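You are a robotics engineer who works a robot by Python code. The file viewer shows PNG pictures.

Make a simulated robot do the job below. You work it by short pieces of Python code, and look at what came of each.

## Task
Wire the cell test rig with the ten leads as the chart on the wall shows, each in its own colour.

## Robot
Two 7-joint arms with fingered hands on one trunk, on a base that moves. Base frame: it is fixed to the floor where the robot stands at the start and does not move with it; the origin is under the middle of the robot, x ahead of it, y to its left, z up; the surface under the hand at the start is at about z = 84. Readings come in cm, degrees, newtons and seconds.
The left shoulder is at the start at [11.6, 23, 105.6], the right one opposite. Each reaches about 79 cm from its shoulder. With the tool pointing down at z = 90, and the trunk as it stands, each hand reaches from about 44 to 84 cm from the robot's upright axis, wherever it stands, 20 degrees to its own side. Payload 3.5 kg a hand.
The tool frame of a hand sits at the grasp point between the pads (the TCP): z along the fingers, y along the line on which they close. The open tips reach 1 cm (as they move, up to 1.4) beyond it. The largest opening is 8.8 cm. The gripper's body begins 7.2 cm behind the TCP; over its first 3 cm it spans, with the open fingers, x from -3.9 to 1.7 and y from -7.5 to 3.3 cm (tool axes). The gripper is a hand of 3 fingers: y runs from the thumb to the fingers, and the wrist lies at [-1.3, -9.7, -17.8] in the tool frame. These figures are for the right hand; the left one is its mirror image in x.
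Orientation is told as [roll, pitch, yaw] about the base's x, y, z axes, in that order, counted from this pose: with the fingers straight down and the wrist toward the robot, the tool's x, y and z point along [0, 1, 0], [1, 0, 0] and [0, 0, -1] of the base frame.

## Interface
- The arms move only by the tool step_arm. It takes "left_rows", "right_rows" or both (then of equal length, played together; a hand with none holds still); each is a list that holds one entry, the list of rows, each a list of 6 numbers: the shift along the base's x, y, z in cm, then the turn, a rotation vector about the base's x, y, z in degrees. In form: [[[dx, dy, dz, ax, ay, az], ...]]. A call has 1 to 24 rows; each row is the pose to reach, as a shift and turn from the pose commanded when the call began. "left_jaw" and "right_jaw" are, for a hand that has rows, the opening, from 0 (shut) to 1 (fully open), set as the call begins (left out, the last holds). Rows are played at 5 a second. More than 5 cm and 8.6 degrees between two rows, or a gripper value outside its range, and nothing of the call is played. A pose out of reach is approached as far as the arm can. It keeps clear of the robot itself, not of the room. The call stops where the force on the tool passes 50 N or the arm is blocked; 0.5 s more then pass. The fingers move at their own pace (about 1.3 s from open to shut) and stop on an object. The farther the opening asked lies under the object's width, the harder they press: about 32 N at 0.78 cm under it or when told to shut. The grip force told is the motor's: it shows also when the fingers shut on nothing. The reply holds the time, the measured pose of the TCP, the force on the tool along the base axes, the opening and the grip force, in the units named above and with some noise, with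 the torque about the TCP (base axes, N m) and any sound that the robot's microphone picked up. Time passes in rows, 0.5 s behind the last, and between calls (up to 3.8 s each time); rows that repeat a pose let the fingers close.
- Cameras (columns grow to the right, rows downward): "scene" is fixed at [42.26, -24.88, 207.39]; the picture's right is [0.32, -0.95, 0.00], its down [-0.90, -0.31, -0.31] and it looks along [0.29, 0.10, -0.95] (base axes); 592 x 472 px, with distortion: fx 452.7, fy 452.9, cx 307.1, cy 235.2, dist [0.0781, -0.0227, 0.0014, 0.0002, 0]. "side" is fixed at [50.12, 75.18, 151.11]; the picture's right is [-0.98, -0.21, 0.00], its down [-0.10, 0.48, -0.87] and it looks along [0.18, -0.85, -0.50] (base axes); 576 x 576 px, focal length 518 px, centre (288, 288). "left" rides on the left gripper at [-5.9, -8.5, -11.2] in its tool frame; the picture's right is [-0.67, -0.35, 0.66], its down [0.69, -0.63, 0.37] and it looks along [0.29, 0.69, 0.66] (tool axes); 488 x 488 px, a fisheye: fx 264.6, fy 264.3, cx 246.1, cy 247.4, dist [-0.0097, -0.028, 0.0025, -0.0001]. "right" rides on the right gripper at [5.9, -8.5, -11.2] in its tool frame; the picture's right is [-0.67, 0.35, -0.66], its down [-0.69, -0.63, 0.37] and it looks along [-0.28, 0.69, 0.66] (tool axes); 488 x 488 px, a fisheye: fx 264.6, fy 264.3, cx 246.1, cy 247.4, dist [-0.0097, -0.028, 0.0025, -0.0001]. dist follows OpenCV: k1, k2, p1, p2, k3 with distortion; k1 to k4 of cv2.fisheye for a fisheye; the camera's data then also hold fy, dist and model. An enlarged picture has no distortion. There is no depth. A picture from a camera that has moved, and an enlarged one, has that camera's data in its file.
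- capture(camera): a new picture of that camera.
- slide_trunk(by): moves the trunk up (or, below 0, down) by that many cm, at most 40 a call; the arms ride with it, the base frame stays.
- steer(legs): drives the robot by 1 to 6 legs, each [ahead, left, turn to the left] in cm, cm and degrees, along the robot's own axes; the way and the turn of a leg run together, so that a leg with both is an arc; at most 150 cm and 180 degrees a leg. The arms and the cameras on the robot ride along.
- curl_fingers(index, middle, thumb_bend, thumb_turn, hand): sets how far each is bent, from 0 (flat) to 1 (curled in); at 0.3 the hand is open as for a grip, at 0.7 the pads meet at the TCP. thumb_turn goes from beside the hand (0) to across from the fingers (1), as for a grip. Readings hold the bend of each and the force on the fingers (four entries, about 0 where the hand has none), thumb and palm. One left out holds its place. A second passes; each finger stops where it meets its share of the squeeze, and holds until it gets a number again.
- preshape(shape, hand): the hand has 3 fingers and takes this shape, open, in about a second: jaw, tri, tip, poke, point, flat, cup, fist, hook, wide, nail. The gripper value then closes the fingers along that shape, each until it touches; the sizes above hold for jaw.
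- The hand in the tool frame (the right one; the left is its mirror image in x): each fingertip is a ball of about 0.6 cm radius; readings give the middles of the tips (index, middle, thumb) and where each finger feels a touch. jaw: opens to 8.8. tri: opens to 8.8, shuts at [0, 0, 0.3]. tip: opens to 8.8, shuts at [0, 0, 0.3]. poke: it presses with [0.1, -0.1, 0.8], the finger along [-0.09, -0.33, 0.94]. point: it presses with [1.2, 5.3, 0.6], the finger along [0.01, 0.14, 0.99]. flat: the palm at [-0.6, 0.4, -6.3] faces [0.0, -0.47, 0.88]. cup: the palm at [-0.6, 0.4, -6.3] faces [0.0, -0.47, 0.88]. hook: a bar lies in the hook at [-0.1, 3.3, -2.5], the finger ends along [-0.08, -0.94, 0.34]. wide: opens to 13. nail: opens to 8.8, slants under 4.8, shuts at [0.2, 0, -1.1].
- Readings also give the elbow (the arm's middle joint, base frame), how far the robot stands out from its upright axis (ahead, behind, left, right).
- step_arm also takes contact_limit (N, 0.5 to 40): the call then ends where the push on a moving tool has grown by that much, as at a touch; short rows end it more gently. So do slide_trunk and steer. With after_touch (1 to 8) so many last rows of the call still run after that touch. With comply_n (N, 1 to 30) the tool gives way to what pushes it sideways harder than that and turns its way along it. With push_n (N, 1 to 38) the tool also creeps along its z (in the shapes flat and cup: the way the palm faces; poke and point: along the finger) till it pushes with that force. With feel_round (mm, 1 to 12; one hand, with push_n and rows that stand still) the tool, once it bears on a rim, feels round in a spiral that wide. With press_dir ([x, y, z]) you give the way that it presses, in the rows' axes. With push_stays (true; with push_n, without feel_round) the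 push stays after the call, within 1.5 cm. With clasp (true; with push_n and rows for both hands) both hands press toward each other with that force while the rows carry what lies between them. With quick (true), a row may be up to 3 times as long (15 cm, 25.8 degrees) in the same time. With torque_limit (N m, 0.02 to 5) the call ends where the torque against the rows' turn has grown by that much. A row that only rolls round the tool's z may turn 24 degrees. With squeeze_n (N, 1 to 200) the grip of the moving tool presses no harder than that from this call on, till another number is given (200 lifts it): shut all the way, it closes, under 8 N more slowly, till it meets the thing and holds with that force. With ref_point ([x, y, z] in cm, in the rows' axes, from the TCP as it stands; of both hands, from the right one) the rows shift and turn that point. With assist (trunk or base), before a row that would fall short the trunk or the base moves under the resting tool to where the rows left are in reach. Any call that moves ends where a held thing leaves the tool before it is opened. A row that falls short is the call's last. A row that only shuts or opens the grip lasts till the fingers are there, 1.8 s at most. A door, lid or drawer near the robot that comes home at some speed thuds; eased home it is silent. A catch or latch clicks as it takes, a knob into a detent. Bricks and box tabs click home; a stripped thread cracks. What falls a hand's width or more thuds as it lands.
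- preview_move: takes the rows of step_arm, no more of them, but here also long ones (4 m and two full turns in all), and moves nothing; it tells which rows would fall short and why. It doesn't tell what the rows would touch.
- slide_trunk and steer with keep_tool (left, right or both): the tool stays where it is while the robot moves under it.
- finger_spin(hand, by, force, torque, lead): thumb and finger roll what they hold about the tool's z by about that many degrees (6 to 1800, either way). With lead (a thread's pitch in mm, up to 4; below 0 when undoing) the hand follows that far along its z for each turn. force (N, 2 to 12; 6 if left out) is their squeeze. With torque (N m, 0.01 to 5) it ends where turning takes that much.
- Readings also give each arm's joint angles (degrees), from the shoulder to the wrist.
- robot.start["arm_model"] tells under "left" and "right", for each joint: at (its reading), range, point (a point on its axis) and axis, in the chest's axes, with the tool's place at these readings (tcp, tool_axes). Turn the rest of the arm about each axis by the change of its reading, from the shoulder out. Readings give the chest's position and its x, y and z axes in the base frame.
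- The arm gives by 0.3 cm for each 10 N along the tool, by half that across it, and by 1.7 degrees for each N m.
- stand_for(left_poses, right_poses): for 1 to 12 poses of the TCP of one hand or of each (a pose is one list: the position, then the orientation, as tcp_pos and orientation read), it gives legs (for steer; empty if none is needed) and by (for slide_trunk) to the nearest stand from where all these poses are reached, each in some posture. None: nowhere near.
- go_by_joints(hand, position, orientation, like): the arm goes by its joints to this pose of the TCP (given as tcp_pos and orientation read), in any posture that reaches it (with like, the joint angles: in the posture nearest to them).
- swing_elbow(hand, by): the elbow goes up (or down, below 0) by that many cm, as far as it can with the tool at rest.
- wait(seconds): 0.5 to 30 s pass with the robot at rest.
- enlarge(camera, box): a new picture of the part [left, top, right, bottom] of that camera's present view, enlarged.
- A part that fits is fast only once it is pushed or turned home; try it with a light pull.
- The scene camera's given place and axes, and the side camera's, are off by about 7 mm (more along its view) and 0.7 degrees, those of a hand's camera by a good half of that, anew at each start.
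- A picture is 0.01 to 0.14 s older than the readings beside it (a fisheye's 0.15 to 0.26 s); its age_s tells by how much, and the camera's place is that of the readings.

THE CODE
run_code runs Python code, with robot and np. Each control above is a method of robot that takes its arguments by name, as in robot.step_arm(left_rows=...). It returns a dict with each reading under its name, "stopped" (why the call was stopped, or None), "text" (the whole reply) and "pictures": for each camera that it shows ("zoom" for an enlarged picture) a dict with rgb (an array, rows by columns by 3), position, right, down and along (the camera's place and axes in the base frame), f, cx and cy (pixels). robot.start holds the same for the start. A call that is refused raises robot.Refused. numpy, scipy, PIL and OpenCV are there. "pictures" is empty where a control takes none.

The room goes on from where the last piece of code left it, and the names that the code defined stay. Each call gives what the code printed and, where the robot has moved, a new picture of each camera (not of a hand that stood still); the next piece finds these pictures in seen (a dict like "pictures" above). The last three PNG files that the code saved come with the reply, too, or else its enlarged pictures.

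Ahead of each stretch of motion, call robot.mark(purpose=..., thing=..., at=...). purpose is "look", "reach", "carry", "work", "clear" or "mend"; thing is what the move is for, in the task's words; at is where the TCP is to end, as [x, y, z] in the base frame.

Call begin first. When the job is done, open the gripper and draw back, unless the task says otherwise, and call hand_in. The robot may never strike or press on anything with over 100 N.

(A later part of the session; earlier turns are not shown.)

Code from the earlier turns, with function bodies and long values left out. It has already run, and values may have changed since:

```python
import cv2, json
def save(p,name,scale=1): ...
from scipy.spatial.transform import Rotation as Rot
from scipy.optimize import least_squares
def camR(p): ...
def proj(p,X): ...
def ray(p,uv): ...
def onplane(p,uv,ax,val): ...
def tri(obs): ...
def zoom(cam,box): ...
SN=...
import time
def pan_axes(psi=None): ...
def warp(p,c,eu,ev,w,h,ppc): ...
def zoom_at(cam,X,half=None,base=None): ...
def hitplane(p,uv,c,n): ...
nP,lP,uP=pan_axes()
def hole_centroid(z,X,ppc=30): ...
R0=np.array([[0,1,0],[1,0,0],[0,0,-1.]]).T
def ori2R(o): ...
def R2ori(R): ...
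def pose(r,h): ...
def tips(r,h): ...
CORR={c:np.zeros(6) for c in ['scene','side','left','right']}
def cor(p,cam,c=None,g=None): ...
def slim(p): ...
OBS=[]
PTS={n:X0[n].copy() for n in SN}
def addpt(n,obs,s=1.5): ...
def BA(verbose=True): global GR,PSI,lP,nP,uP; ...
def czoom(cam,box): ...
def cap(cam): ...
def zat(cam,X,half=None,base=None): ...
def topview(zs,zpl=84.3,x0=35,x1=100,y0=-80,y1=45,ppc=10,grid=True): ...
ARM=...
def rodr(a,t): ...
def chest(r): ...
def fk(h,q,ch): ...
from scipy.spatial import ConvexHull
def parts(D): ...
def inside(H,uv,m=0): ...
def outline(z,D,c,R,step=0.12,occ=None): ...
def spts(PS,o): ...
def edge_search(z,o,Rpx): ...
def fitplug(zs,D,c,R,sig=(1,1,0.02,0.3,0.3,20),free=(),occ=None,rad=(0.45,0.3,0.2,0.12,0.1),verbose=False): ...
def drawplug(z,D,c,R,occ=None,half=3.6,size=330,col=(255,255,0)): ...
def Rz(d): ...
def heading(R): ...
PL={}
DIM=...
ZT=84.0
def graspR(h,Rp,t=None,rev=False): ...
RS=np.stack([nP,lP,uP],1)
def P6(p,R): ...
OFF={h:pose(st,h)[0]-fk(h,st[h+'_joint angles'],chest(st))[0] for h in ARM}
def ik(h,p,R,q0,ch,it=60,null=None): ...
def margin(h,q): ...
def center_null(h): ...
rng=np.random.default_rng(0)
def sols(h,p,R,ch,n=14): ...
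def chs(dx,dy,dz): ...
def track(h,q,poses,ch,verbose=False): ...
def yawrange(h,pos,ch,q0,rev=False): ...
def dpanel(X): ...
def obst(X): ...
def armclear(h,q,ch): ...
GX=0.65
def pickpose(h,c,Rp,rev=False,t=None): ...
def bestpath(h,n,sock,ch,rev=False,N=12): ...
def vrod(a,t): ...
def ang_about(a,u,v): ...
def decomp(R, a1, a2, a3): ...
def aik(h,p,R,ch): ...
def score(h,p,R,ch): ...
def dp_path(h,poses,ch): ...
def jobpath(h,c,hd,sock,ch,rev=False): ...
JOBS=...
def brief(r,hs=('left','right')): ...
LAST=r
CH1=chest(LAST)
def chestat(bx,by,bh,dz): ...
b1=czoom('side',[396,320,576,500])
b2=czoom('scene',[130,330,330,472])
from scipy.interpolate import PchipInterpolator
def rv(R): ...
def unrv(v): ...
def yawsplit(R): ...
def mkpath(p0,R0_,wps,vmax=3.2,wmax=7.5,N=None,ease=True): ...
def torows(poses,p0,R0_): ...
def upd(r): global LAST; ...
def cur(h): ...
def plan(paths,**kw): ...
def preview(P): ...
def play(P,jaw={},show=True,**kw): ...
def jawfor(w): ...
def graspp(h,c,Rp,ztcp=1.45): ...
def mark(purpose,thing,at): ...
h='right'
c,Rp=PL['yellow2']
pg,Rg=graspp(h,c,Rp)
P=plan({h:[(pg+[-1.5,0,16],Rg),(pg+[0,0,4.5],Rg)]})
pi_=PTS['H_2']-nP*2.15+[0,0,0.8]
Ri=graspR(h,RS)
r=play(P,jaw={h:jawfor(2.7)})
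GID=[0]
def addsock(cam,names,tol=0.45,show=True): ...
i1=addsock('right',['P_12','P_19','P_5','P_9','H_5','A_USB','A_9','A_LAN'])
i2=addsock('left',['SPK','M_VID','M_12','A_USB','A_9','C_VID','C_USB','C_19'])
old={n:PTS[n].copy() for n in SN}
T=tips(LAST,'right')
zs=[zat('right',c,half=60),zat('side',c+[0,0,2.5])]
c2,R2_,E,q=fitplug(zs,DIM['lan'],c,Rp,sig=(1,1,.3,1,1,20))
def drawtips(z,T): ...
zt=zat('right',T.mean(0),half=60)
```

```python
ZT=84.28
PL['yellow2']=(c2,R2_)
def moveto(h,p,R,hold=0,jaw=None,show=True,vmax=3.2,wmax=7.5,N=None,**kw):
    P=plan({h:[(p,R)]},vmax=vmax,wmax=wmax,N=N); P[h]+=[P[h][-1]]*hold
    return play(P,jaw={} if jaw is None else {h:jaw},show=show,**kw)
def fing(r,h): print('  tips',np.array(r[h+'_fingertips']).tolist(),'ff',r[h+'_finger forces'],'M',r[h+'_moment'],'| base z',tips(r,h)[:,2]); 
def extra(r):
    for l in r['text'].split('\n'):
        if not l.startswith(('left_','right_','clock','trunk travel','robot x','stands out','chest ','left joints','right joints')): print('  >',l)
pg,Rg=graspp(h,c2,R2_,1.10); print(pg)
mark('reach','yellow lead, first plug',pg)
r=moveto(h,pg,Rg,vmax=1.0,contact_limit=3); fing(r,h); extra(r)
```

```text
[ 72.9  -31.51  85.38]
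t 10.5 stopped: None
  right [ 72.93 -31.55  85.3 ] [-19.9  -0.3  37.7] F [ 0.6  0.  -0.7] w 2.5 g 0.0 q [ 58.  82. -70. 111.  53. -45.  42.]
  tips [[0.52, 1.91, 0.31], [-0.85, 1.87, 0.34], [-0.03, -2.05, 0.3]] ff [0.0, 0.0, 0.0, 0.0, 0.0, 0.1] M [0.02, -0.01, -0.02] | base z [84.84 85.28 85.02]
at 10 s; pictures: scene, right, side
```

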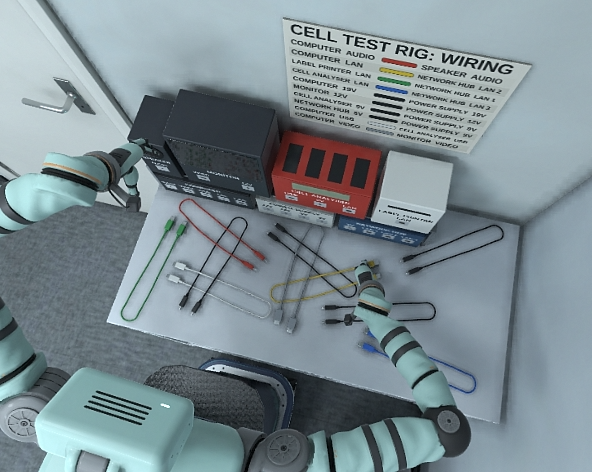

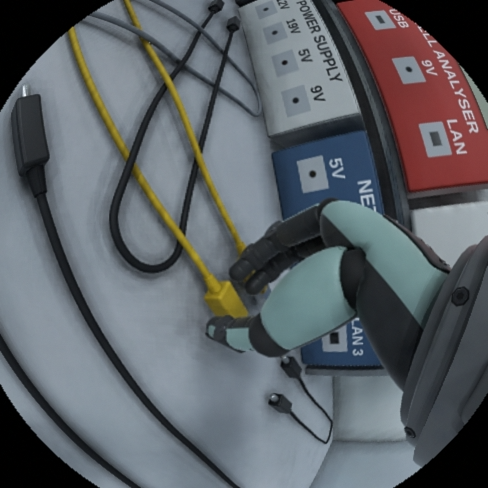

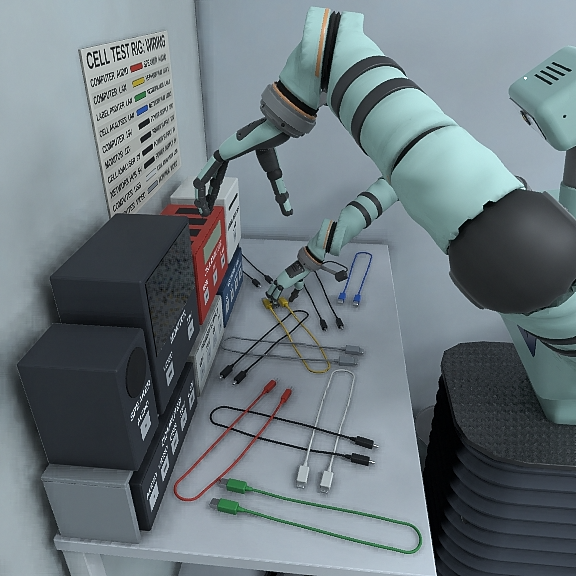

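```python
def close(h,sq=22,n=3,**kw):
    r=upd(robot.step_arm(**{h+'_rows':[[[0.]*6]*n],h+'_jaw':0.0},squeeze_n=sq,**kw)); brief(r,[h]); fing(r,h); extra(r); return r
r=close(h); print([l for l in r['text'].split('\n') if 'touch' in l])
zs=[zat('right',c2,half=60),zat('side',c2),zat('left',c2)]
save(np.hstack([drawplug(z,DIM['lan'],c2,R2_,size=460) for z in zs]),'a.png')
```

```text
t 12.0 stopped: None
  right [ 72.91 -31.54  85.33] [-19.9  -0.3  37.7] F [ 0.3 -0.6  0.7] w 1.05 g 22.3 q [ 58.  82. -70. 112.  53. -45.  42.]
  tips [[0.56, 1.14, 0.31], [-0.89, 1.24, 0.39], [0.0, -0.97, 0.15]] ff [12.7, 8.3, 0.1, 0.0, 21.2, 0.1] M [0.01, -0.01, 0.0] | base z [84.85 85.27 85.18]
['right_touch: [[0.57, 0.96, 0.37], [-0.87, 0.87, 0.41], [-0.07, -0.6, 0.16]]']
at 12 s; pictures: scene, right, side, a.png
```

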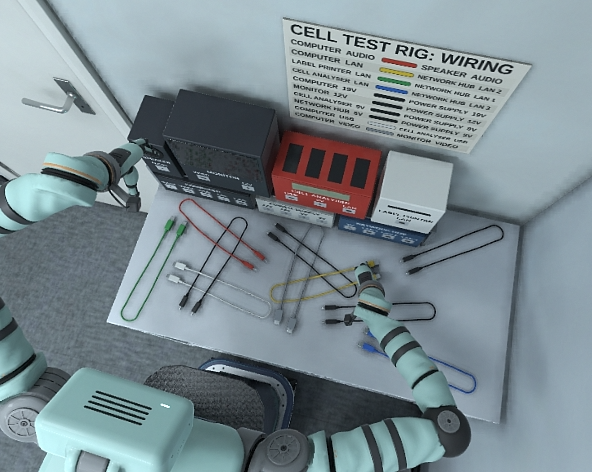

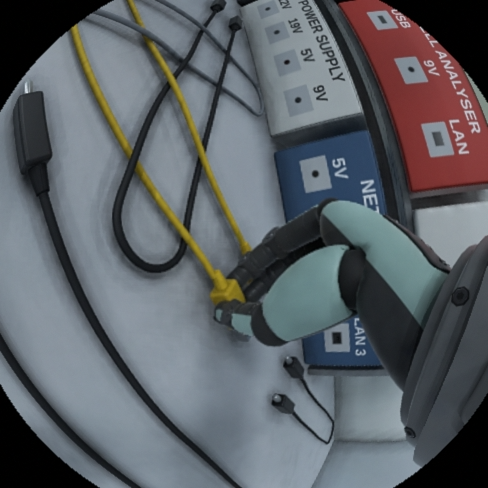

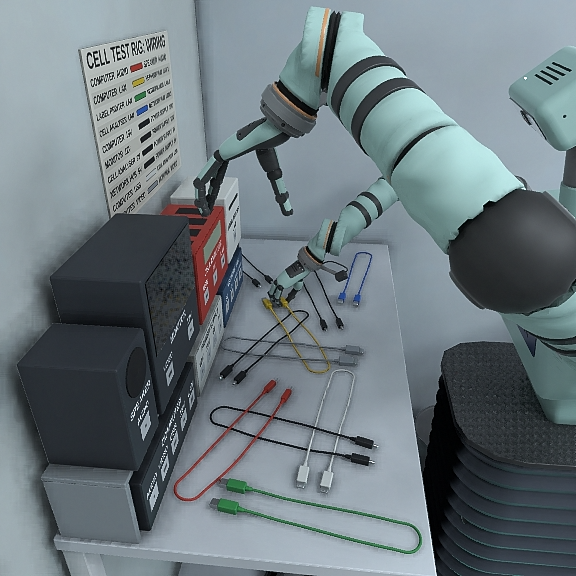

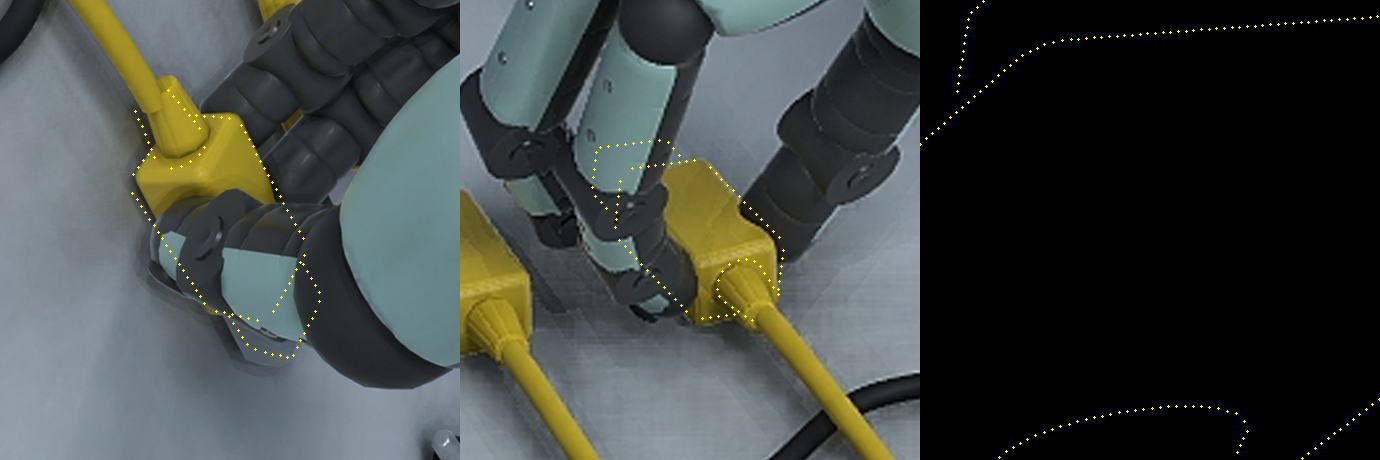

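```python
HELD={}
def sethold(h,c,Rp,kind):
    p,R=cur(h); HELD[h]=dict(c=R.T@(c-p),R=R.T@Rp,kind=kind)
def plugnow(h):
    p,R=cur(h); return p+R@HELD[h]['c'],R@HELD[h]['R']
def toolfor(h,c,Rp):
    R=Rp@HELD[h]['R'].T; return c-R@HELD[h]['c'],R
def seat(sock,h,gap):
    """plug centre when its tip is gap in front of the panel"""
    return PTS[sock]-nP*(gap+DIM[HELD[h]['kind']]['L']+1.5)
def caps(h,r=None):
    r=r or LAST; T=np.array(r[h+'_fingertips']); m=1 if h=='right' else -1; p,R=pose(r,h); C=[]
    ch=[[T[0],T[0]+[.15*m,.7,-1.5],T[0]+[.35*m,1.8,-3.4],[1.0*m,2.0,-7.2]],[T[1],T[1]+[-.15*m,1.0,-1.4],T[1]+[-.4*m,2.4,-3.3],[-1.5*m,2.2,-7.6]],[T[2],T[2]+[0,-.8,-1.6],T[2]+[0,-1.9,-4.2],[0,-3.3,-7.5]]]
    rad=[[.62,.85,.9,.9],[.62,.85,.9,.9],[.65,.9,1.05,1.5]]
    for k,rr in zip(ch,rad):
        k=np.array(k,float)
        for i in range(3):
            for s in np.linspace(0,1,7): C.append(np.r_[p+R@(k[i]*(1-s)+k[i+1]*s),rr[i]*(1-s)+rr[i+1]*s])
    return np.array(C)
def mkocc(h,marg=0.06):
    C=caps(h)
    def occ(z,X):
        o=np.array(z['position']); d=X-o; L=np.linalg.norm(d,axis=1); d=d/L[:,None]; w=C[:,:3]-o
        t=d@w.T; dist=np.sqrt(np.maximum((w*w).sum(1)[None]-t*t,0))
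        return ((dist<C[None,:,3]+marg)&(t<L[:,None]+0.35)).any(1)
    return occ
sethold(h,c2,R2_,'lan')
RS=np.stack([nP,lP,uP],1)
pp,Rpp=toolfor(h,seat('H_2',h,1.5),RS); p0,R0_=cur(h)
P=plan({h:[(p0+[0.3,0,2.6],R0_),(pp,Rpp)]},vmax=1.6,wmax=6.5); print(len(P[h]),preview(P))
mark('carry','yellow lead to NETWORK HUB LAN 2',toolfor(h,seat('H_2',h,-1.3),RS)[0])
r=play(P); fing(r,h); extra(r)
c,Rp=plugnow(h); zs=[zat('right',c,half=60),zat('side',c),zat('scene',c)]; occ=mkocc(h)
save(np.hstack([drawplug(z,DIM['lan'],c,Rp,size=460,occ=occ) for z in zs]),'a.png')
```

```text
13 every row is in reach
right fingertips at the last pose, as now bent (base frame): [[79.7, -32.2, 88.0], [81.1, -32.0, 88.5], [80.5, -34.3, 88.6]]
t 15.2 stopped: None
  right [ 80.31 -33.35  88.72] [-21.9   7.   96. ] F [-0.6  0.3 -0.4] w 1.05 g 21.4 q [ 66.  71. -64.  71. 138. -66. -79.]
  tips [[0.35, 1.12, 0.35], [-1.02, 1.02, 0.22], [0.08, -0.91, 0.18]] ff [14.6, 8.5, 0.0, 0.0, 19.7, 0.1] M [-0.01, -0.01, -0.02] | base z [88.13 88.77 88.64]
at 15 s; pictures: scene, right, side, a.png
```

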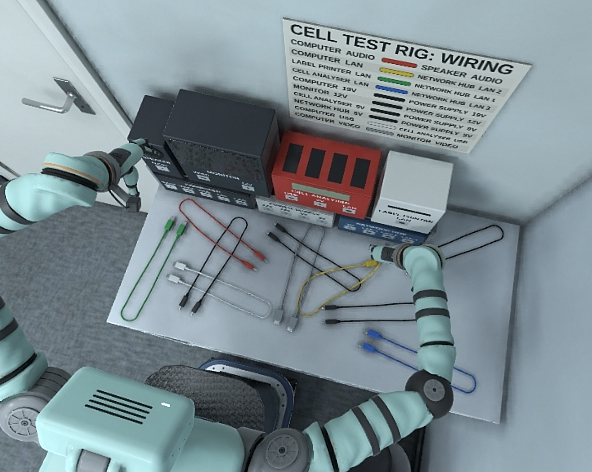

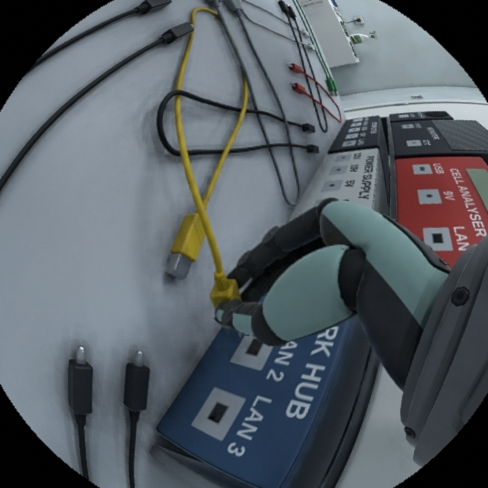

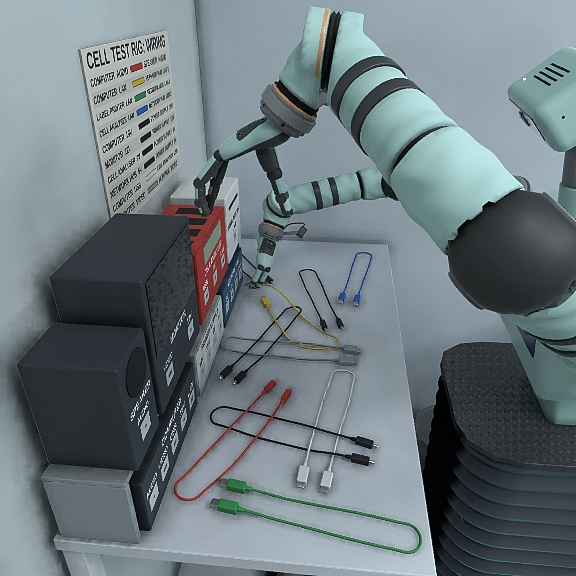

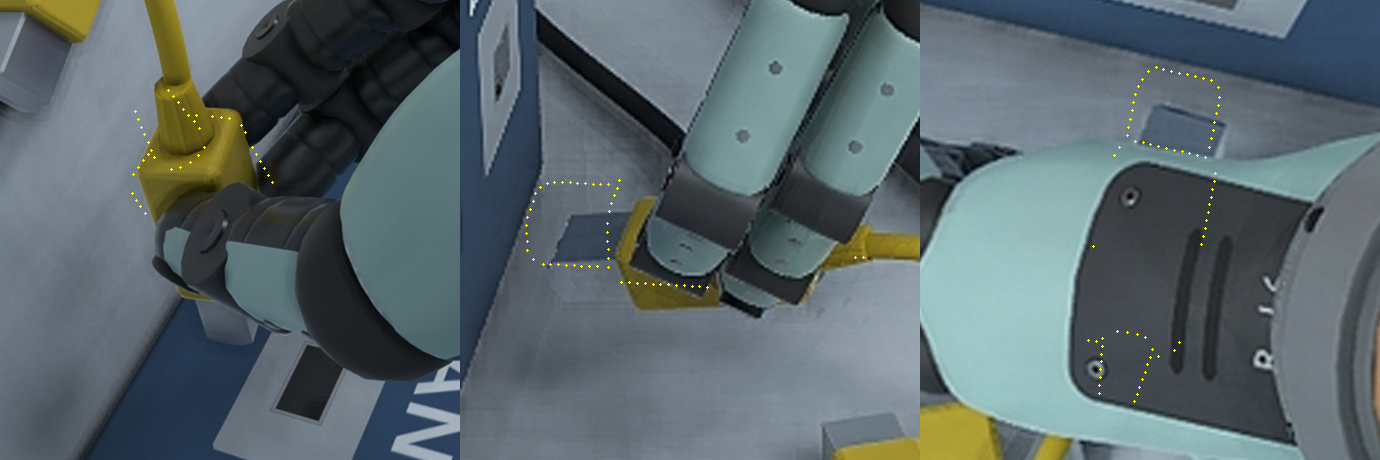

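```python
print(Rot.from_matrix(R2_).as_euler('xyz',degrees=True))
def fitplug(zs,D,c,R,sig=(1,1,0.02,0.3,0.3,20),occ=None,rad=(0.45,0.3,0.2,0.12,0.1),pts=(),init=None):
    """pts: hand-picked (view index, model point, pixel, sigma cm)"""
    c0=np.array(c,float); R0_=R.copy(); x=np.zeros(6) if init is None else np.array(init,float); PS=parts(D); sig=np.array(sig,float)
    st_=lambda x:(c0+R0_@x[:3],R0_@unrv(x[3:6]))
    def fp(c,R): return [(proj(zs[i],c+R@np.array(Q,float))[0]-uv)*np.linalg.norm(c-zs[i]['position'])/zs[i]['f']/s for i,Q,uv,s in pts]
    if pts: x=least_squares(lambda x:np.concatenate(fp(*st_(x))+[x/sig]),x).x
    sc=0; ntot=1
    for rr in rad:
        c,R=st_(x); data=[]
        for z in zs:
            o=outline(z,D,c,R,occ=occ)
            if len(o)==0: continue
            Hh,Ww=z['rgb'].shape[:2]; o=o[(o[:,4]>3)&(o[:,4]<Ww-3)&(o[:,5]>3)&(o[:,5]<Hh-3)]
            if len(o)==0: continue
            ppc=z['f']/np.linalg.norm(c-z['position'])
            t,w=edge_search(z,o,max(2.0,round(rr*ppc))); data.append((z,o,o[:,4:6]+o[:,6:8]*t[:,None],w,ppc,spts(PS,o)))
        def dres(x):
            c,R=st_(x); return np.concatenate([((proj(z,c+Q@R.T)-tg)*o[:,6:8]).sum(1)/ppc for z,o,tg,w,ppc,Q in data])
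        W=np.concatenate([d[3] for d in data]); s0=max(0.035,rr/4)
        def f(x):
            e=dres(x)/s0; e=np.sign(e)*np.sqrt(np.log1p(e*e))*W*0.6
            return np.concatenate([e,x/sig]+fp(*st_(x)))
        x=least_squares(f,x).x; e=dres(x); sc=float((W*np.exp(-(e/0.04)**2)).sum()/len(W))
    c,R=st_(x)
    return c,R,x,sc
def multifit(zs,D,c,R,occ,sig=(.3,.15,.25,6,10,5),pts=(),n=10):
    best=[]
    for k in range(n):
        x0=np.zeros(6) if k==0 else rng.normal(size=6)*np.array(sig)*0.7
        o=fitplug(zs,D,c,R,sig=sig,occ=occ,init=x0,rad=(0.35,0.25,0.15,0.1,0.08),pts=pts); best.append((o[3]-0.004*((o[2]/sig)**2).sum(),o))
    best.sort(key=lambda a:-a[0]); print('   fits',[(round(b[0],2),b[1][2].round(2).tolist()) for b in best[:3]])
    return best[0][1]
def rel(h,sock,c=None,Rp=None):
    if c is None: c,Rp=plugnow(h)
    tip=c+Rp[:,0]*(1.5+DIM[HELD[h]['kind']]['L']); e=(tip-PTS[sock])@RS
    print('  tip to',sock,'(in,left,up)',e,'plug roll/pitch(down+)/yaw',Rot.from_matrix(RS.T@Rp).as_euler('xyz',degrees=True)); return e
t0=time.time()
cA=c; RA=Rp@unrv(np.array([-7,8,0.]))
c3,R3,x,q=multifit(zs[:2],DIM['lan'],cA,RA,occ); rel(h,'H_2',c3,R3); print(time.time()-t0)
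save(np.hstack([drawplug(z,DIM['lan'],c3,R3,size=460,occ=None if i==2 else occ) for i,z in enumerate(zs)]),'a.png')
```

```text
[  7.27   1.7  -52.5 ]
   fits [(np.float64(0.58), [-0.19, 0.09, -0.17, -6.05, 4.83, -0.63]), (np.float64(0.58), [-0.19, 0.09, -0.17, -5.93, 4.96, -0.51]), (np.float64(0.58), [-0.18, 0.07, -0.2, -7.44, 5.39, -1.47])]
  tip to H_2 (in,left,up) [-1.75 -0.05 -0.67] plug roll/pitch(down+)/yaw [-13.39  12.3   -1.91]
2.387763500213623
at 15 s; pictures: a.png
```

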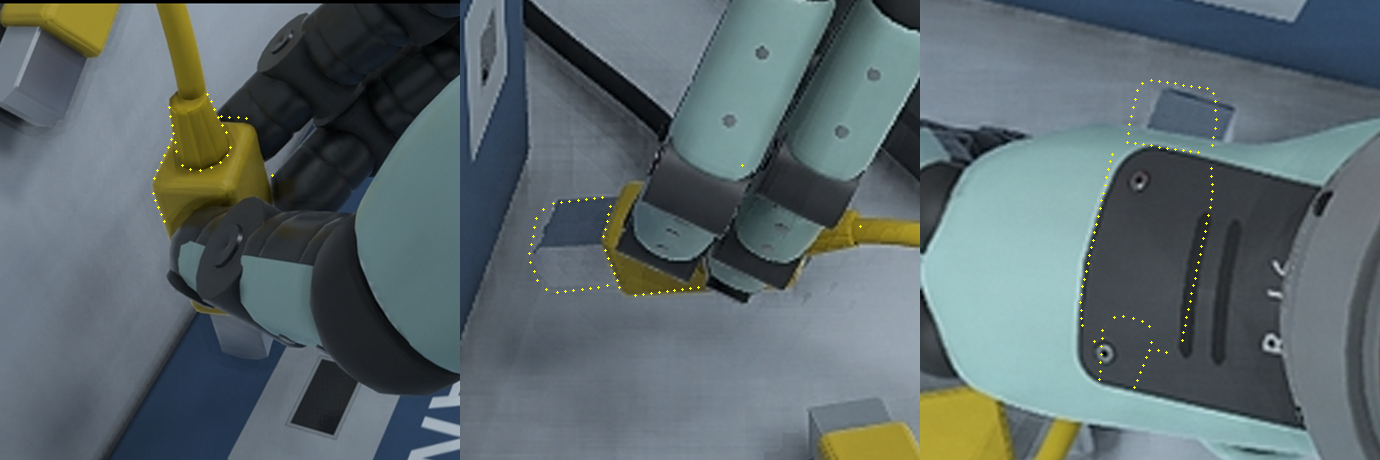

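```python
_caps0=caps
def caps(h,r=None):
    r=r or LAST; m=1 if h=='right' else -1; p,R=pose(r,h); C=list(_caps0(h,r))
    for a,b,ra,rb in [([-0.3,1.3,-7.8],[-1.2,-3.5,-10.3],2.1,2.6),([-1.3,-4.9,-11.4],[-1.3,-9.7,-17.8],3.3,4.4),([5.9,-8.5,-12.2],[1,-6,-12.5],0,0)]:
        if ra==0: continue
        for s in np.linspace(0,1,6): C.append(np.r_[p+R@((np.array(a)*(1-s)+np.array(b)*s)*[m,1,1]),ra*(1-s)+rb*s])
    return np.array(C)
def mkocc(h,marg=0.06):
    C=caps(h)
    def occ(z,X):
        o=np.array(z['position']); d=X-o; L=np.linalg.norm(d,axis=1); d=d/L[:,None]; w=C[:,:3]-o
        t=d@w.T; dist=np.sqrt(np.maximum((w*w).sum(1)[None]-t*t,0))
        return ((dist<C[None,:,3]+marg)&(t<L[:,None]+0.35)&(t>0)&(np.linalg.norm(w,axis=1)>C[:,3]+4)[None]).any(1)
    return occ
_outline0=outline
def outline(z,D,c,R,step=0.12,occ=None):
    o=_outline0(z,D,c,R,step,None); PS=parts(D); ex_=[]
    if D['th']>0:
        ca=(np.array(z['position'])-c)@R; H=ConvexHull(proj(z,c+PS[0]@R.T))
        for i,(sy,sz) in enumerate([(a,b) for a in(-1,1) for b in(-1,1)]):
            if ca[1]*sy>0.15*np.linalg.norm(ca) and ca[2]*sz>0.15*np.linalg.norm(ca):
                u=proj(z,c+PS[1][[i,i+4]]@R.T); d=u[1]-u[0]; n=np.array([d[1],-d[0]])/np.linalg.norm(d)
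                for s in (np.arange(8)+.5)/8:
                    uv=u[0]+s*d
                    if ca[0]>1.5 or not inside(H,uv[None],1.5)[0]: ex_.append((1,i,i+4,s,*uv,*n))
    if ex_: o=np.vstack([o,ex_])
    if occ is not None and len(o): o=o[~occ(z,c+spts(PS,o)@R.T)]
    return o
occ=mkocc(h)
c4,R4,x,q=multifit(zs,DIM['lan'],c3,R3,occ,sig=(.2,.2,.2,6,6,5)); rel(h,'H_2',c4,R4)
save(np.hstack([drawplug(z,DIM['lan'],c4,R4,size=500,occ=occ,half=3.0) for i,z in enumerate(zs)]),'a.png')
```

```text
fits [(np.float64(0.53), [0.02, -0.1, -0.1, 3.57, 2.24, -3.97]), (np.float64(0.53), [0.02, -0.1, -0.11, 3.95, 2.23, -4.12]), (np.float64(0.53), [0.02, -0.1, -0.1, 3.53, 2.27, -4.03])]
  tip to H_2 (in,left,up) [-1.79 -0.38 -0.81] plug roll/pitch(down+)/yaw [-10.81  13.65  -6.38]
at 15 s; pictures: a.png
```

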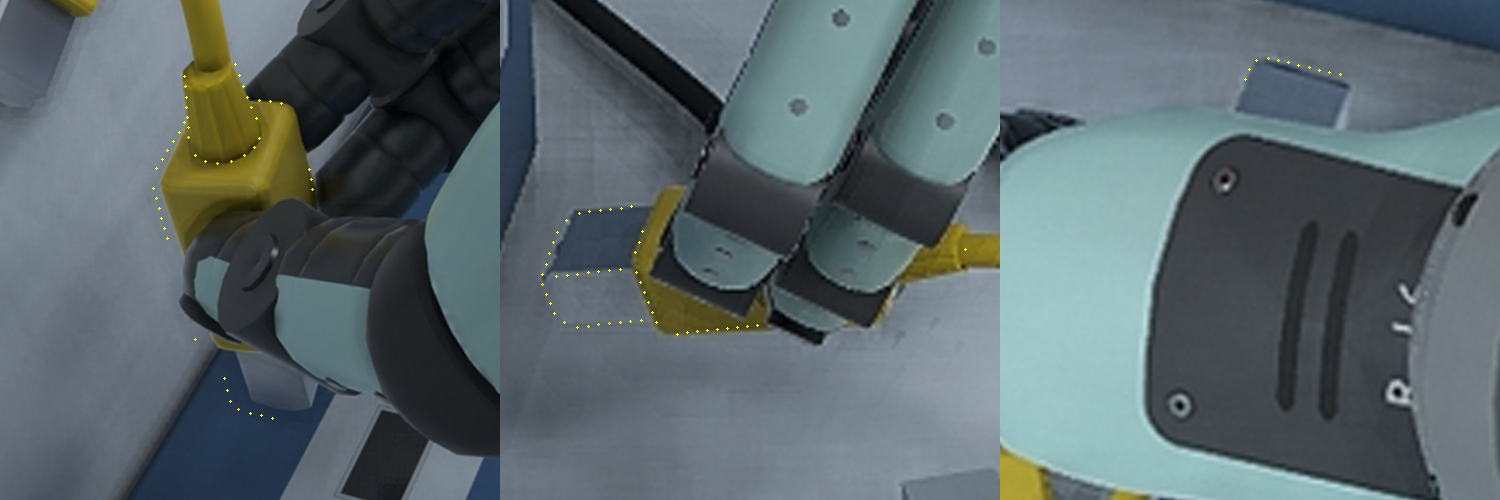

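```python
i1=addsock('right',['H_3','H_2','A_LAN','A_9','A_USB','P_9'])
save(i1,'a.png')
BA()
print({k:v for k,v in GR.items()})
```

```text
right H_3 [0.03 0.   1.33 0.93] True
  right H_2 [-0.39 -0.09  1.93  2.  ] False
  right A_LAN [0.07 0.2  1.33 0.93] True
  right A_9 [0.03 0.23 0.73 0.67] True
  right A_USB [-0.03  0.25  1.4   0.63] True
  right P_9 [-0.14  0.17  2.4   2.  ] False
rms 0.6579506762546573 bad [('scene', array([ 46.13,  15.13, 118.07]), None, np.float64(3.2)), ('left', array([ 46.13,  15.13, 118.07]), None, np.float64(2.7)), ('scene', array([ 55.95,  14.69, 117.92]), None, np.float64(2.2)), ('left', array([ 55.95,  14.69, 117.92]), None, np.float64(2.0)), ('side', array([ 56.06,  16.03, 117.8 ]), None, np.float64(1.7)), ('right', array([ 44.55, -24.56, 119.62]), None, np.float64(1.6))]
scene [ 0.26  0.07 -0.25 -0.27 -0.5  -0.67]
side [ 0.47 -0.48  0.25 -0.14  0.09  0.24]
left [ 0.24 -0.11 -0.33 -0.05  0.12  0.08]
right [ 0.07 -0.08  0.2   0.34  0.57 -0.11]
psi 5.78565029249721 x at y=0 81.92109084928339 res [-0.  0.  0. -0. -0.  0.  0.]
psi 5.781826534345861 x at y=0 81.95211180594083 res [-0.    0.    0.   -0.    0.    0.    0.   -0.   -0.   -0.   -0.   -0.    0.01]
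SPK [ 79.06  28.26 100.64] [0.08 0.07 0.06]
M_VID [ 80.17  17.34 100.63] [0.07 0.05 0.06]
M_12 [ 81.37   5.43 100.63] [0.06 0.04 0.06]
A_USB [ 82.52  -5.99 100.64] [0.06 0.04 0.06]
A_9 [ 83.28 -13.44 100.65] [0.05 0.04 0.06]
A_LAN [ 84.04 -20.88 100.65] [0.06 0.04 0.06]
LP [ 85.4  -34.28 100.64] [0.07 0.06 0.06]
C_AUD [78.94 29.74 88.18] [0.09 0.07 0.07]
C_VID [79.47 24.58 88.17] [0.08 0.07 0.07]
C_USB [79.99 19.42 88.18] [0.08 0.06 0.07]
C_19 [80.51 14.26 88.18] [0.07 0.06 0.07]
C_LAN [81.03  9.1  88.18] [0.07 0.05 0.07]
P_12 [81.83  1.26 88.17] [0.07 0.05 0.07]
P_19 [82.35 -3.9  88.18] [0.06 0.05 0.07]
P_5 [82.87 -9.06 88.18] [0.06 0.04 0.07]
P_9 [ 83.39 -14.23  88.17] [0.06 0.04 0.07]
H_5 [ 84.2  -22.17  88.17] [0.07 0.05 0.07]
H_1 [ 84.73 -27.53  88.18] [0.07 0.05 0.07]
H_2 [ 85.28 -32.9   88.18] [0.07 0.06 0.07]
H_3 [ 85.83 -38.26  88.18] [0.08 0.06 0.07]
{'left0': array([ 0.  , -0.01,  0.02, -0.02, -0.03, -0.  ]), 'left2': array([-0.  ,  0.01, -0.  ,  0.02,  0.02,  0.  ]), 'right0': array([-0.01,  0.01,  0.01, -0.01, -0.01,  0.12]), 'right1': array([ 0.03,  0.  , -0.14, -0.01,  0.06, -0.02]), 'right3': array([-0.01, -0.01,  0.02,  0.15, -0.  , -0.02])}
at 15 s; pictures: a.png
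```

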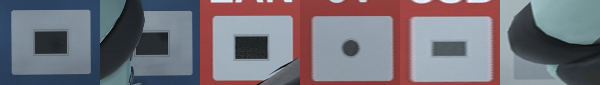

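```python
RS=np.stack([nP,lP,uP],1)
def views(h,cams=None,c=None):
    c=plugnow(h)[0] if c is None else c
    return [zat(k,c+plugnow(h)[1][:,0]*0.5,half=55 if k==h else None) for k in (cams or [h,'side','scene'])]
def measure(h,sock,cams=None,sig=(.2,.15,.2,5,7,4),n=6,name='a.png',pre=None,store=True,size=460):
    global zs,occ
    zs=views(h,cams); occ=mkocc(h); c,Rp=plugnow(h); D=DIM[HELD[h]['kind']]
    if pre is not None: c,Rp=c+Rp@np.array(pre[:3]),Rp@unrv(np.array(pre[3:],float))
    c,Rp,x,q=multifit(zs,D,c,Rp,occ,sig=sig,n=n)
    if store: sethold(h,c,Rp,HELD[h]['kind'])
    rel(h,sock,c,Rp); ims=[]
    for z in zs:
        w=dict(z); im=z['rgb'].copy(); u,v=proj(z,PTS[sock])[0]; cv2.drawMarker(im,(int(round(u)),int(round(v))),(255,0,0),cv2.MARKER_CROSS,9); w['rgb']=im
        ims.append(drawplug(w,D,c,Rp,size=size,occ=occ,half=3.6))
    save(np.hstack(ims),name); return c,Rp
sethold(h,(c3+c4)/2,R3@unrv(rv(R3.T@R4)/2),'lan'); measure(h,'H_2',name='b.png')
def align(h,sock,gap,**kw):
    p,R=toolfor(h,seat(sock,h,gap),RS); r=moveto(h,p,R,hold=2,vmax=0.8,wmax=4,**kw); fing(r,h); return r
r=align(h,'H_2',0.6); measure(h,'H_2');
```

```text
fits [(np.float64(0.55), [0.07, -0.04, -0.09, 2.24, 1.04, -2.9]), (np.float64(0.55), [0.07, -0.03, -0.09, 2.24, 0.95, -2.88]), (np.float64(0.55), [0.07, -0.04, -0.09, 2.21, 0.97, -2.91])]
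  tip to H_2 (in,left,up) [-1.82 -0.38 -0.8 ] plug roll/pitch(down+)/yaw [-10.56  13.4   -7.32]
t 17.2 stopped: None
  right [ 81.36 -33.42  88.66] [-36.3  -1.7 101.1] F [-0.6 -0.6  0.1] w 1.04 g 22.3 q [  53.   70.  -50.   69.  148.  -61. -104.]
  tips [[0.29, 1.21, 0.33], [-0.88, 1.14, 0.32], [-0.17, -0.96, 0.25]] ff [15.4, 11.6, 0.0, 0.0, 20.4, 0.0] M [0.01, -0.02, -0.02] | base z [88.26 88.96 88.53]
   fits [(np.float64(0.69), [0.04, 0.22, 0.13, -5.46, 2.63, 3.08]), (np.float64(0.69), [0.04, 0.21, 0.13, -5.5, 2.67, 3.11]), (np.float64(0.69), [0.04, 0.21, 0.13, -5.55, 2.65, 3.09])]
  tip to H_2 (in,left,up) [-0.49  0.29 -0.1 ] plug roll/pitch(down+)/yaw [-5.65  2.84  2.62]
at 17 s; pictures: scene, right, side, b.png, a.png
```

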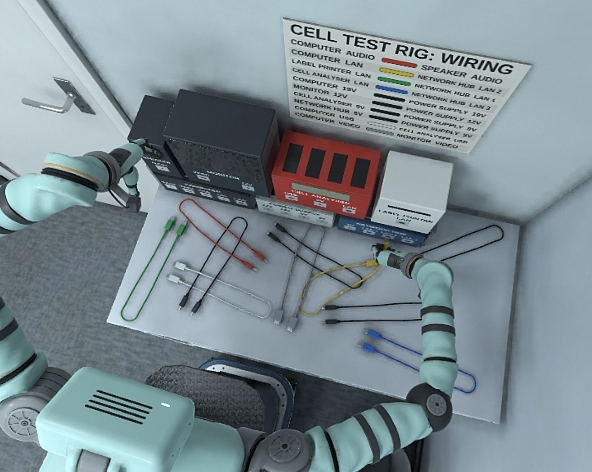

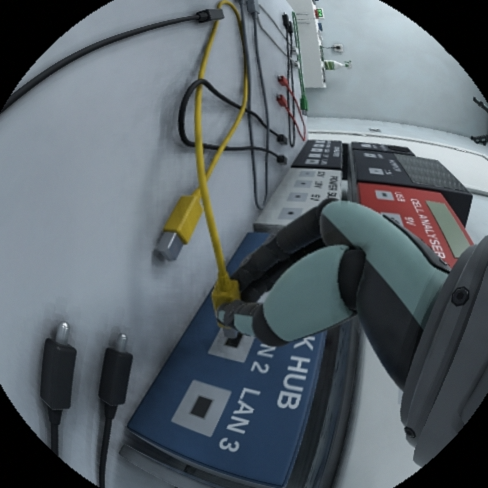

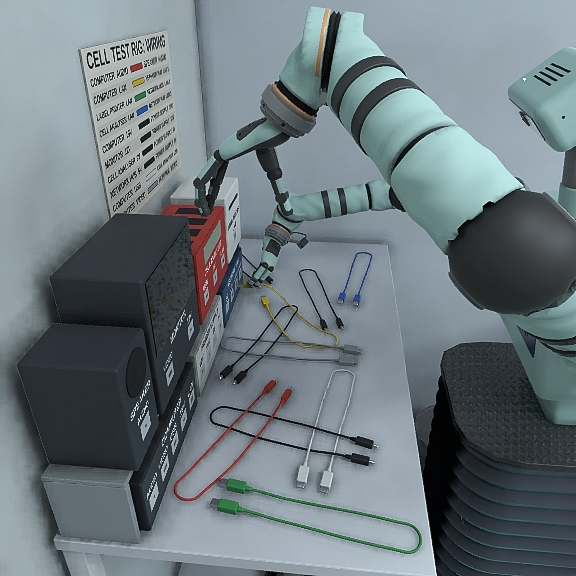

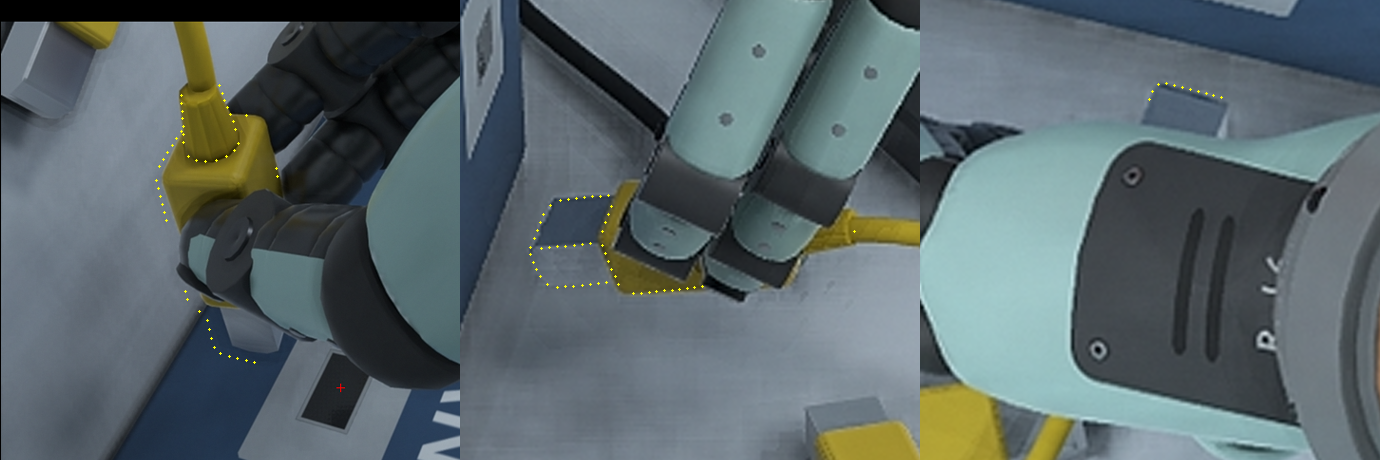

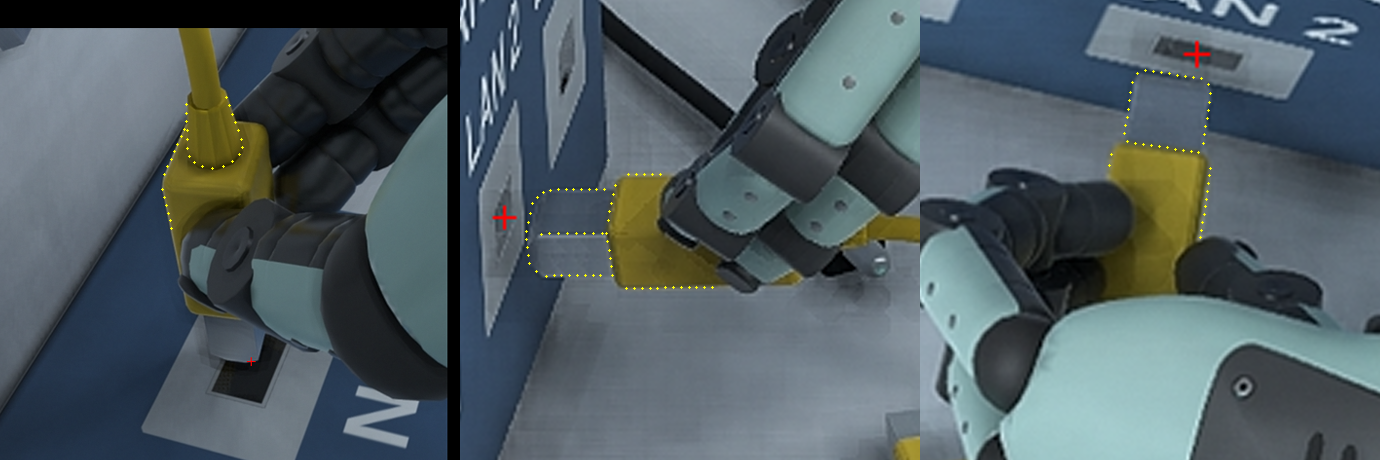

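```python
def insert(h,sock,lim=8,gap0=0.35,depth=None,step=0.3):
    L=DIM[HELD[h]['kind']]['L']; depth=L+0.1 if depth is None else depth
    p1,R1=toolfor(h,seat(sock,h,gap0),RS); ps=mkpath(*cur(h),[(p1,R1)],vmax=0.5,wmax=3,ease=False); ps+=[ps[-1]]
    n=int(np.ceil((gap0+depth)/step)); ps+=[(p1+nP*(gap0+depth)*(i+1)/n,R1) for i in range(n)]; ps+=[ps[-1]]*2
    r=play({h:ps},contact_limit=lim); fing(r,h); extra(r); rel(h,sock); print('  F in panel axes',np.array(r[h+'_wrist_force'])@RS); return r
mark('work','yellow lead into NETWORK HUB LAN 2',toolfor(h,seat('H_2',h,-1.3),RS)[0])
r=insert(h,'H_2'); measure(h,'H_2',store=False);
```

```text
t 20.1 stopped: stopped in row 11 (right hand): the force on the tool changed by as much as was asked; the commanded pose now lies on the row's line, as far along as the tool got
  right [ 82.68 -33.35  88.59] [-39.3  -7.4  98.7] F [-0.4 -1.2  1.8] w 1.01 g 22.3 q [  46.   62.  -33.   64.  143.  -67. -102.]
  tips [[0.66, 1.18, 0.28], [-0.78, 0.95, 0.15], [0.06, -0.97, 0.15]] ff [15.2, 7.5, 0.1, 0.0, 21.8, 0.1] M [0.07, 0.0, -0.09] | base z [88.11 89.09 88.31]
  > stopped in row 11 (right hand): the force on the tool changed by as much as was asked; the commanded pose now lies on the row's line, as far along as the tool got
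  tip to H_2 (in,left,up) [0.87 0.11 0.03] plug roll/pitch(down+)/yaw [0.19 0.12 0.13]
  F in panel axes [-0.52 -1.15  1.8 ]
   fits [(np.float64(0.54), [-0.03, -0.05, -0.18, -0.8, -4.5, -0.35]), (np.float64(0.53), [-0.03, -0.05, -0.18, -0.88, -4.5, -0.42]), (np.float64(0.53), [-0.03, -0.05, -0.18, -1.51, -4.57, -0.38])]
  tip to H_2 (in,left,up) [0.83 0.05 0.06] plug roll/pitch(down+)/yaw [-0.6  -4.38 -0.2 ]
at 20 s; pictures: scene, right, side, a.png
```

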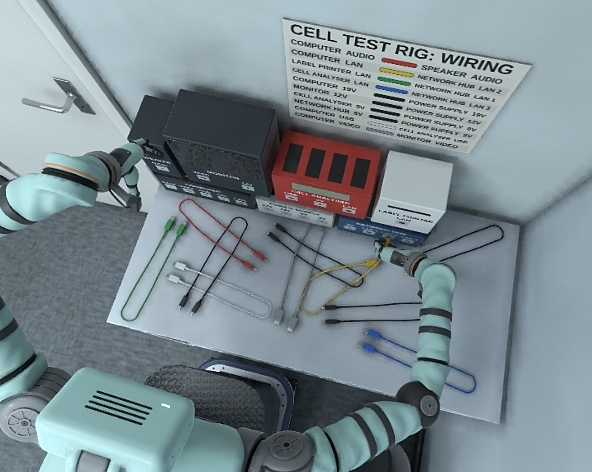

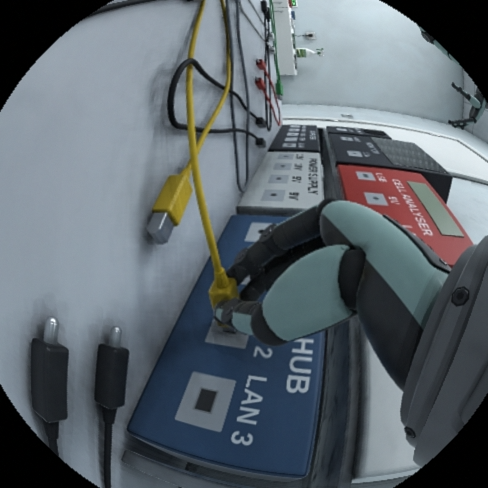

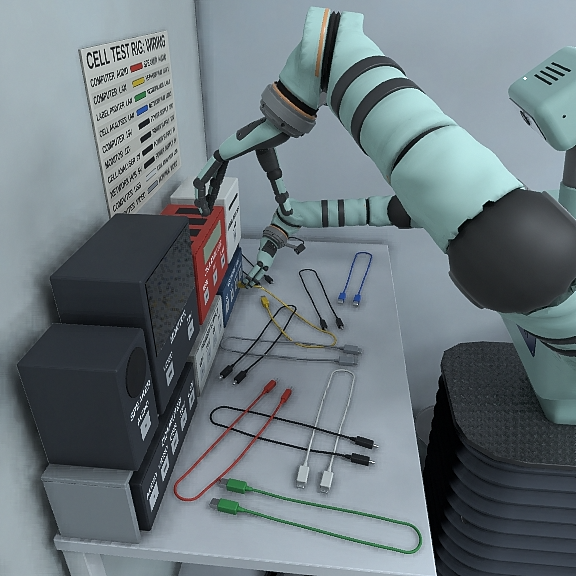

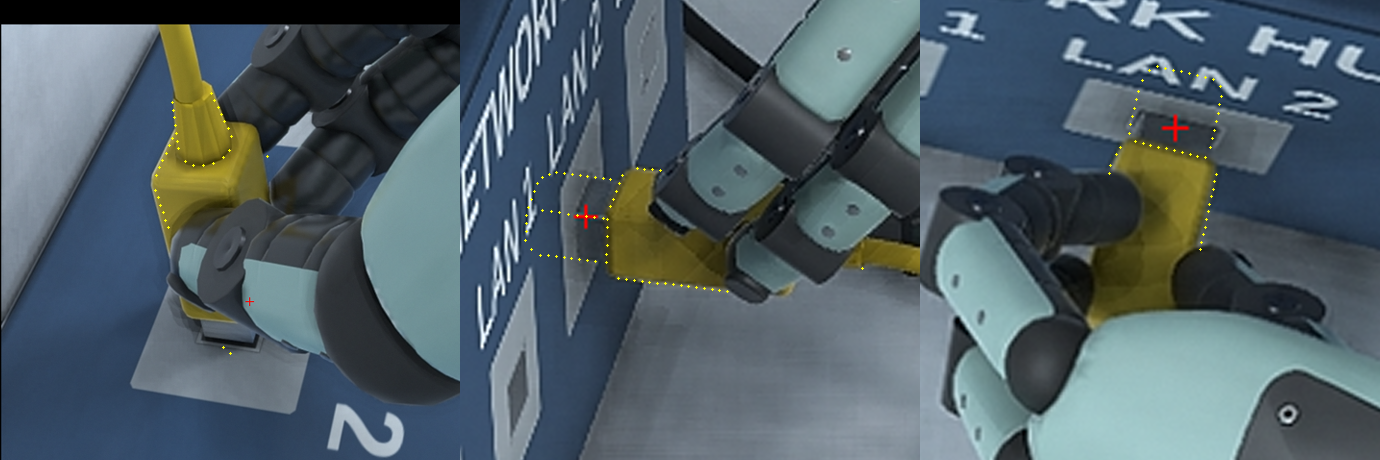

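```python
def push(h,sock,d,lim=20,up=0,left=0,step=0.15,hold=2):
    p,R=cur(h); n=max(1,int(np.ceil(abs(d)/step))); ps=[(p+nP*d*(i+1)/n+(uP*up+lP*left)*min(1,(i+1)/2),R) for i in range(n)]; ps+=[ps[-1]]*hold
    r=play({h:ps},contact_limit=lim); fing(r,h); extra(r); rel(h,sock); print('  F in panel axes',np.array(r[h+'_wrist_force'])@RS); return r
r=push(h,'H_2',0.9,lim=20,up=0.12); measure(h,'H_2',store=False);
```

```text
t 21.8 stopped: None
  right [ 83.27 -33.27  88.69] [-39.   -7.3  98.9] F [-11.   -3.1   1.4] w 1.0 g 22.1 q [  48.   61.  -34.   60.  143.  -69. -102.]
  tips [[0.66, 1.18, 0.28], [-0.77, 0.99, 0.21], [0.16, -0.91, 0.11]] ff [15.8, 5.0, 0.1, 0.0, 23.2, 0.0] M [0.04, 0.06, -0.01] | base z [88.21 89.13 88.39]
  tip to H_2 (in,left,up) [1.46 0.15 0.11] plug roll/pitch(down+)/yaw [0.07 0.42 0.37]
  F in panel axes [-11.26  -1.98   1.4 ]
   fits [(np.float64(0.47), [-0.36, 0.02, -0.14, 0.97, -1.39, -2.8]), (np.float64(0.42), [0.14, -0.0, -0.07, -1.69, 3.25, 0.4]), (np.float64(0.42), [0.15, -0.01, -0.06, -1.82, 3.64, 1.21])]
  tip to H_2 (in,left,up) [1.1  0.03 0.03] plug roll/pitch(down+)/yaw [ 1.06 -0.95 -2.45]
at 22 s; pictures: scene, right, side, a.png
```

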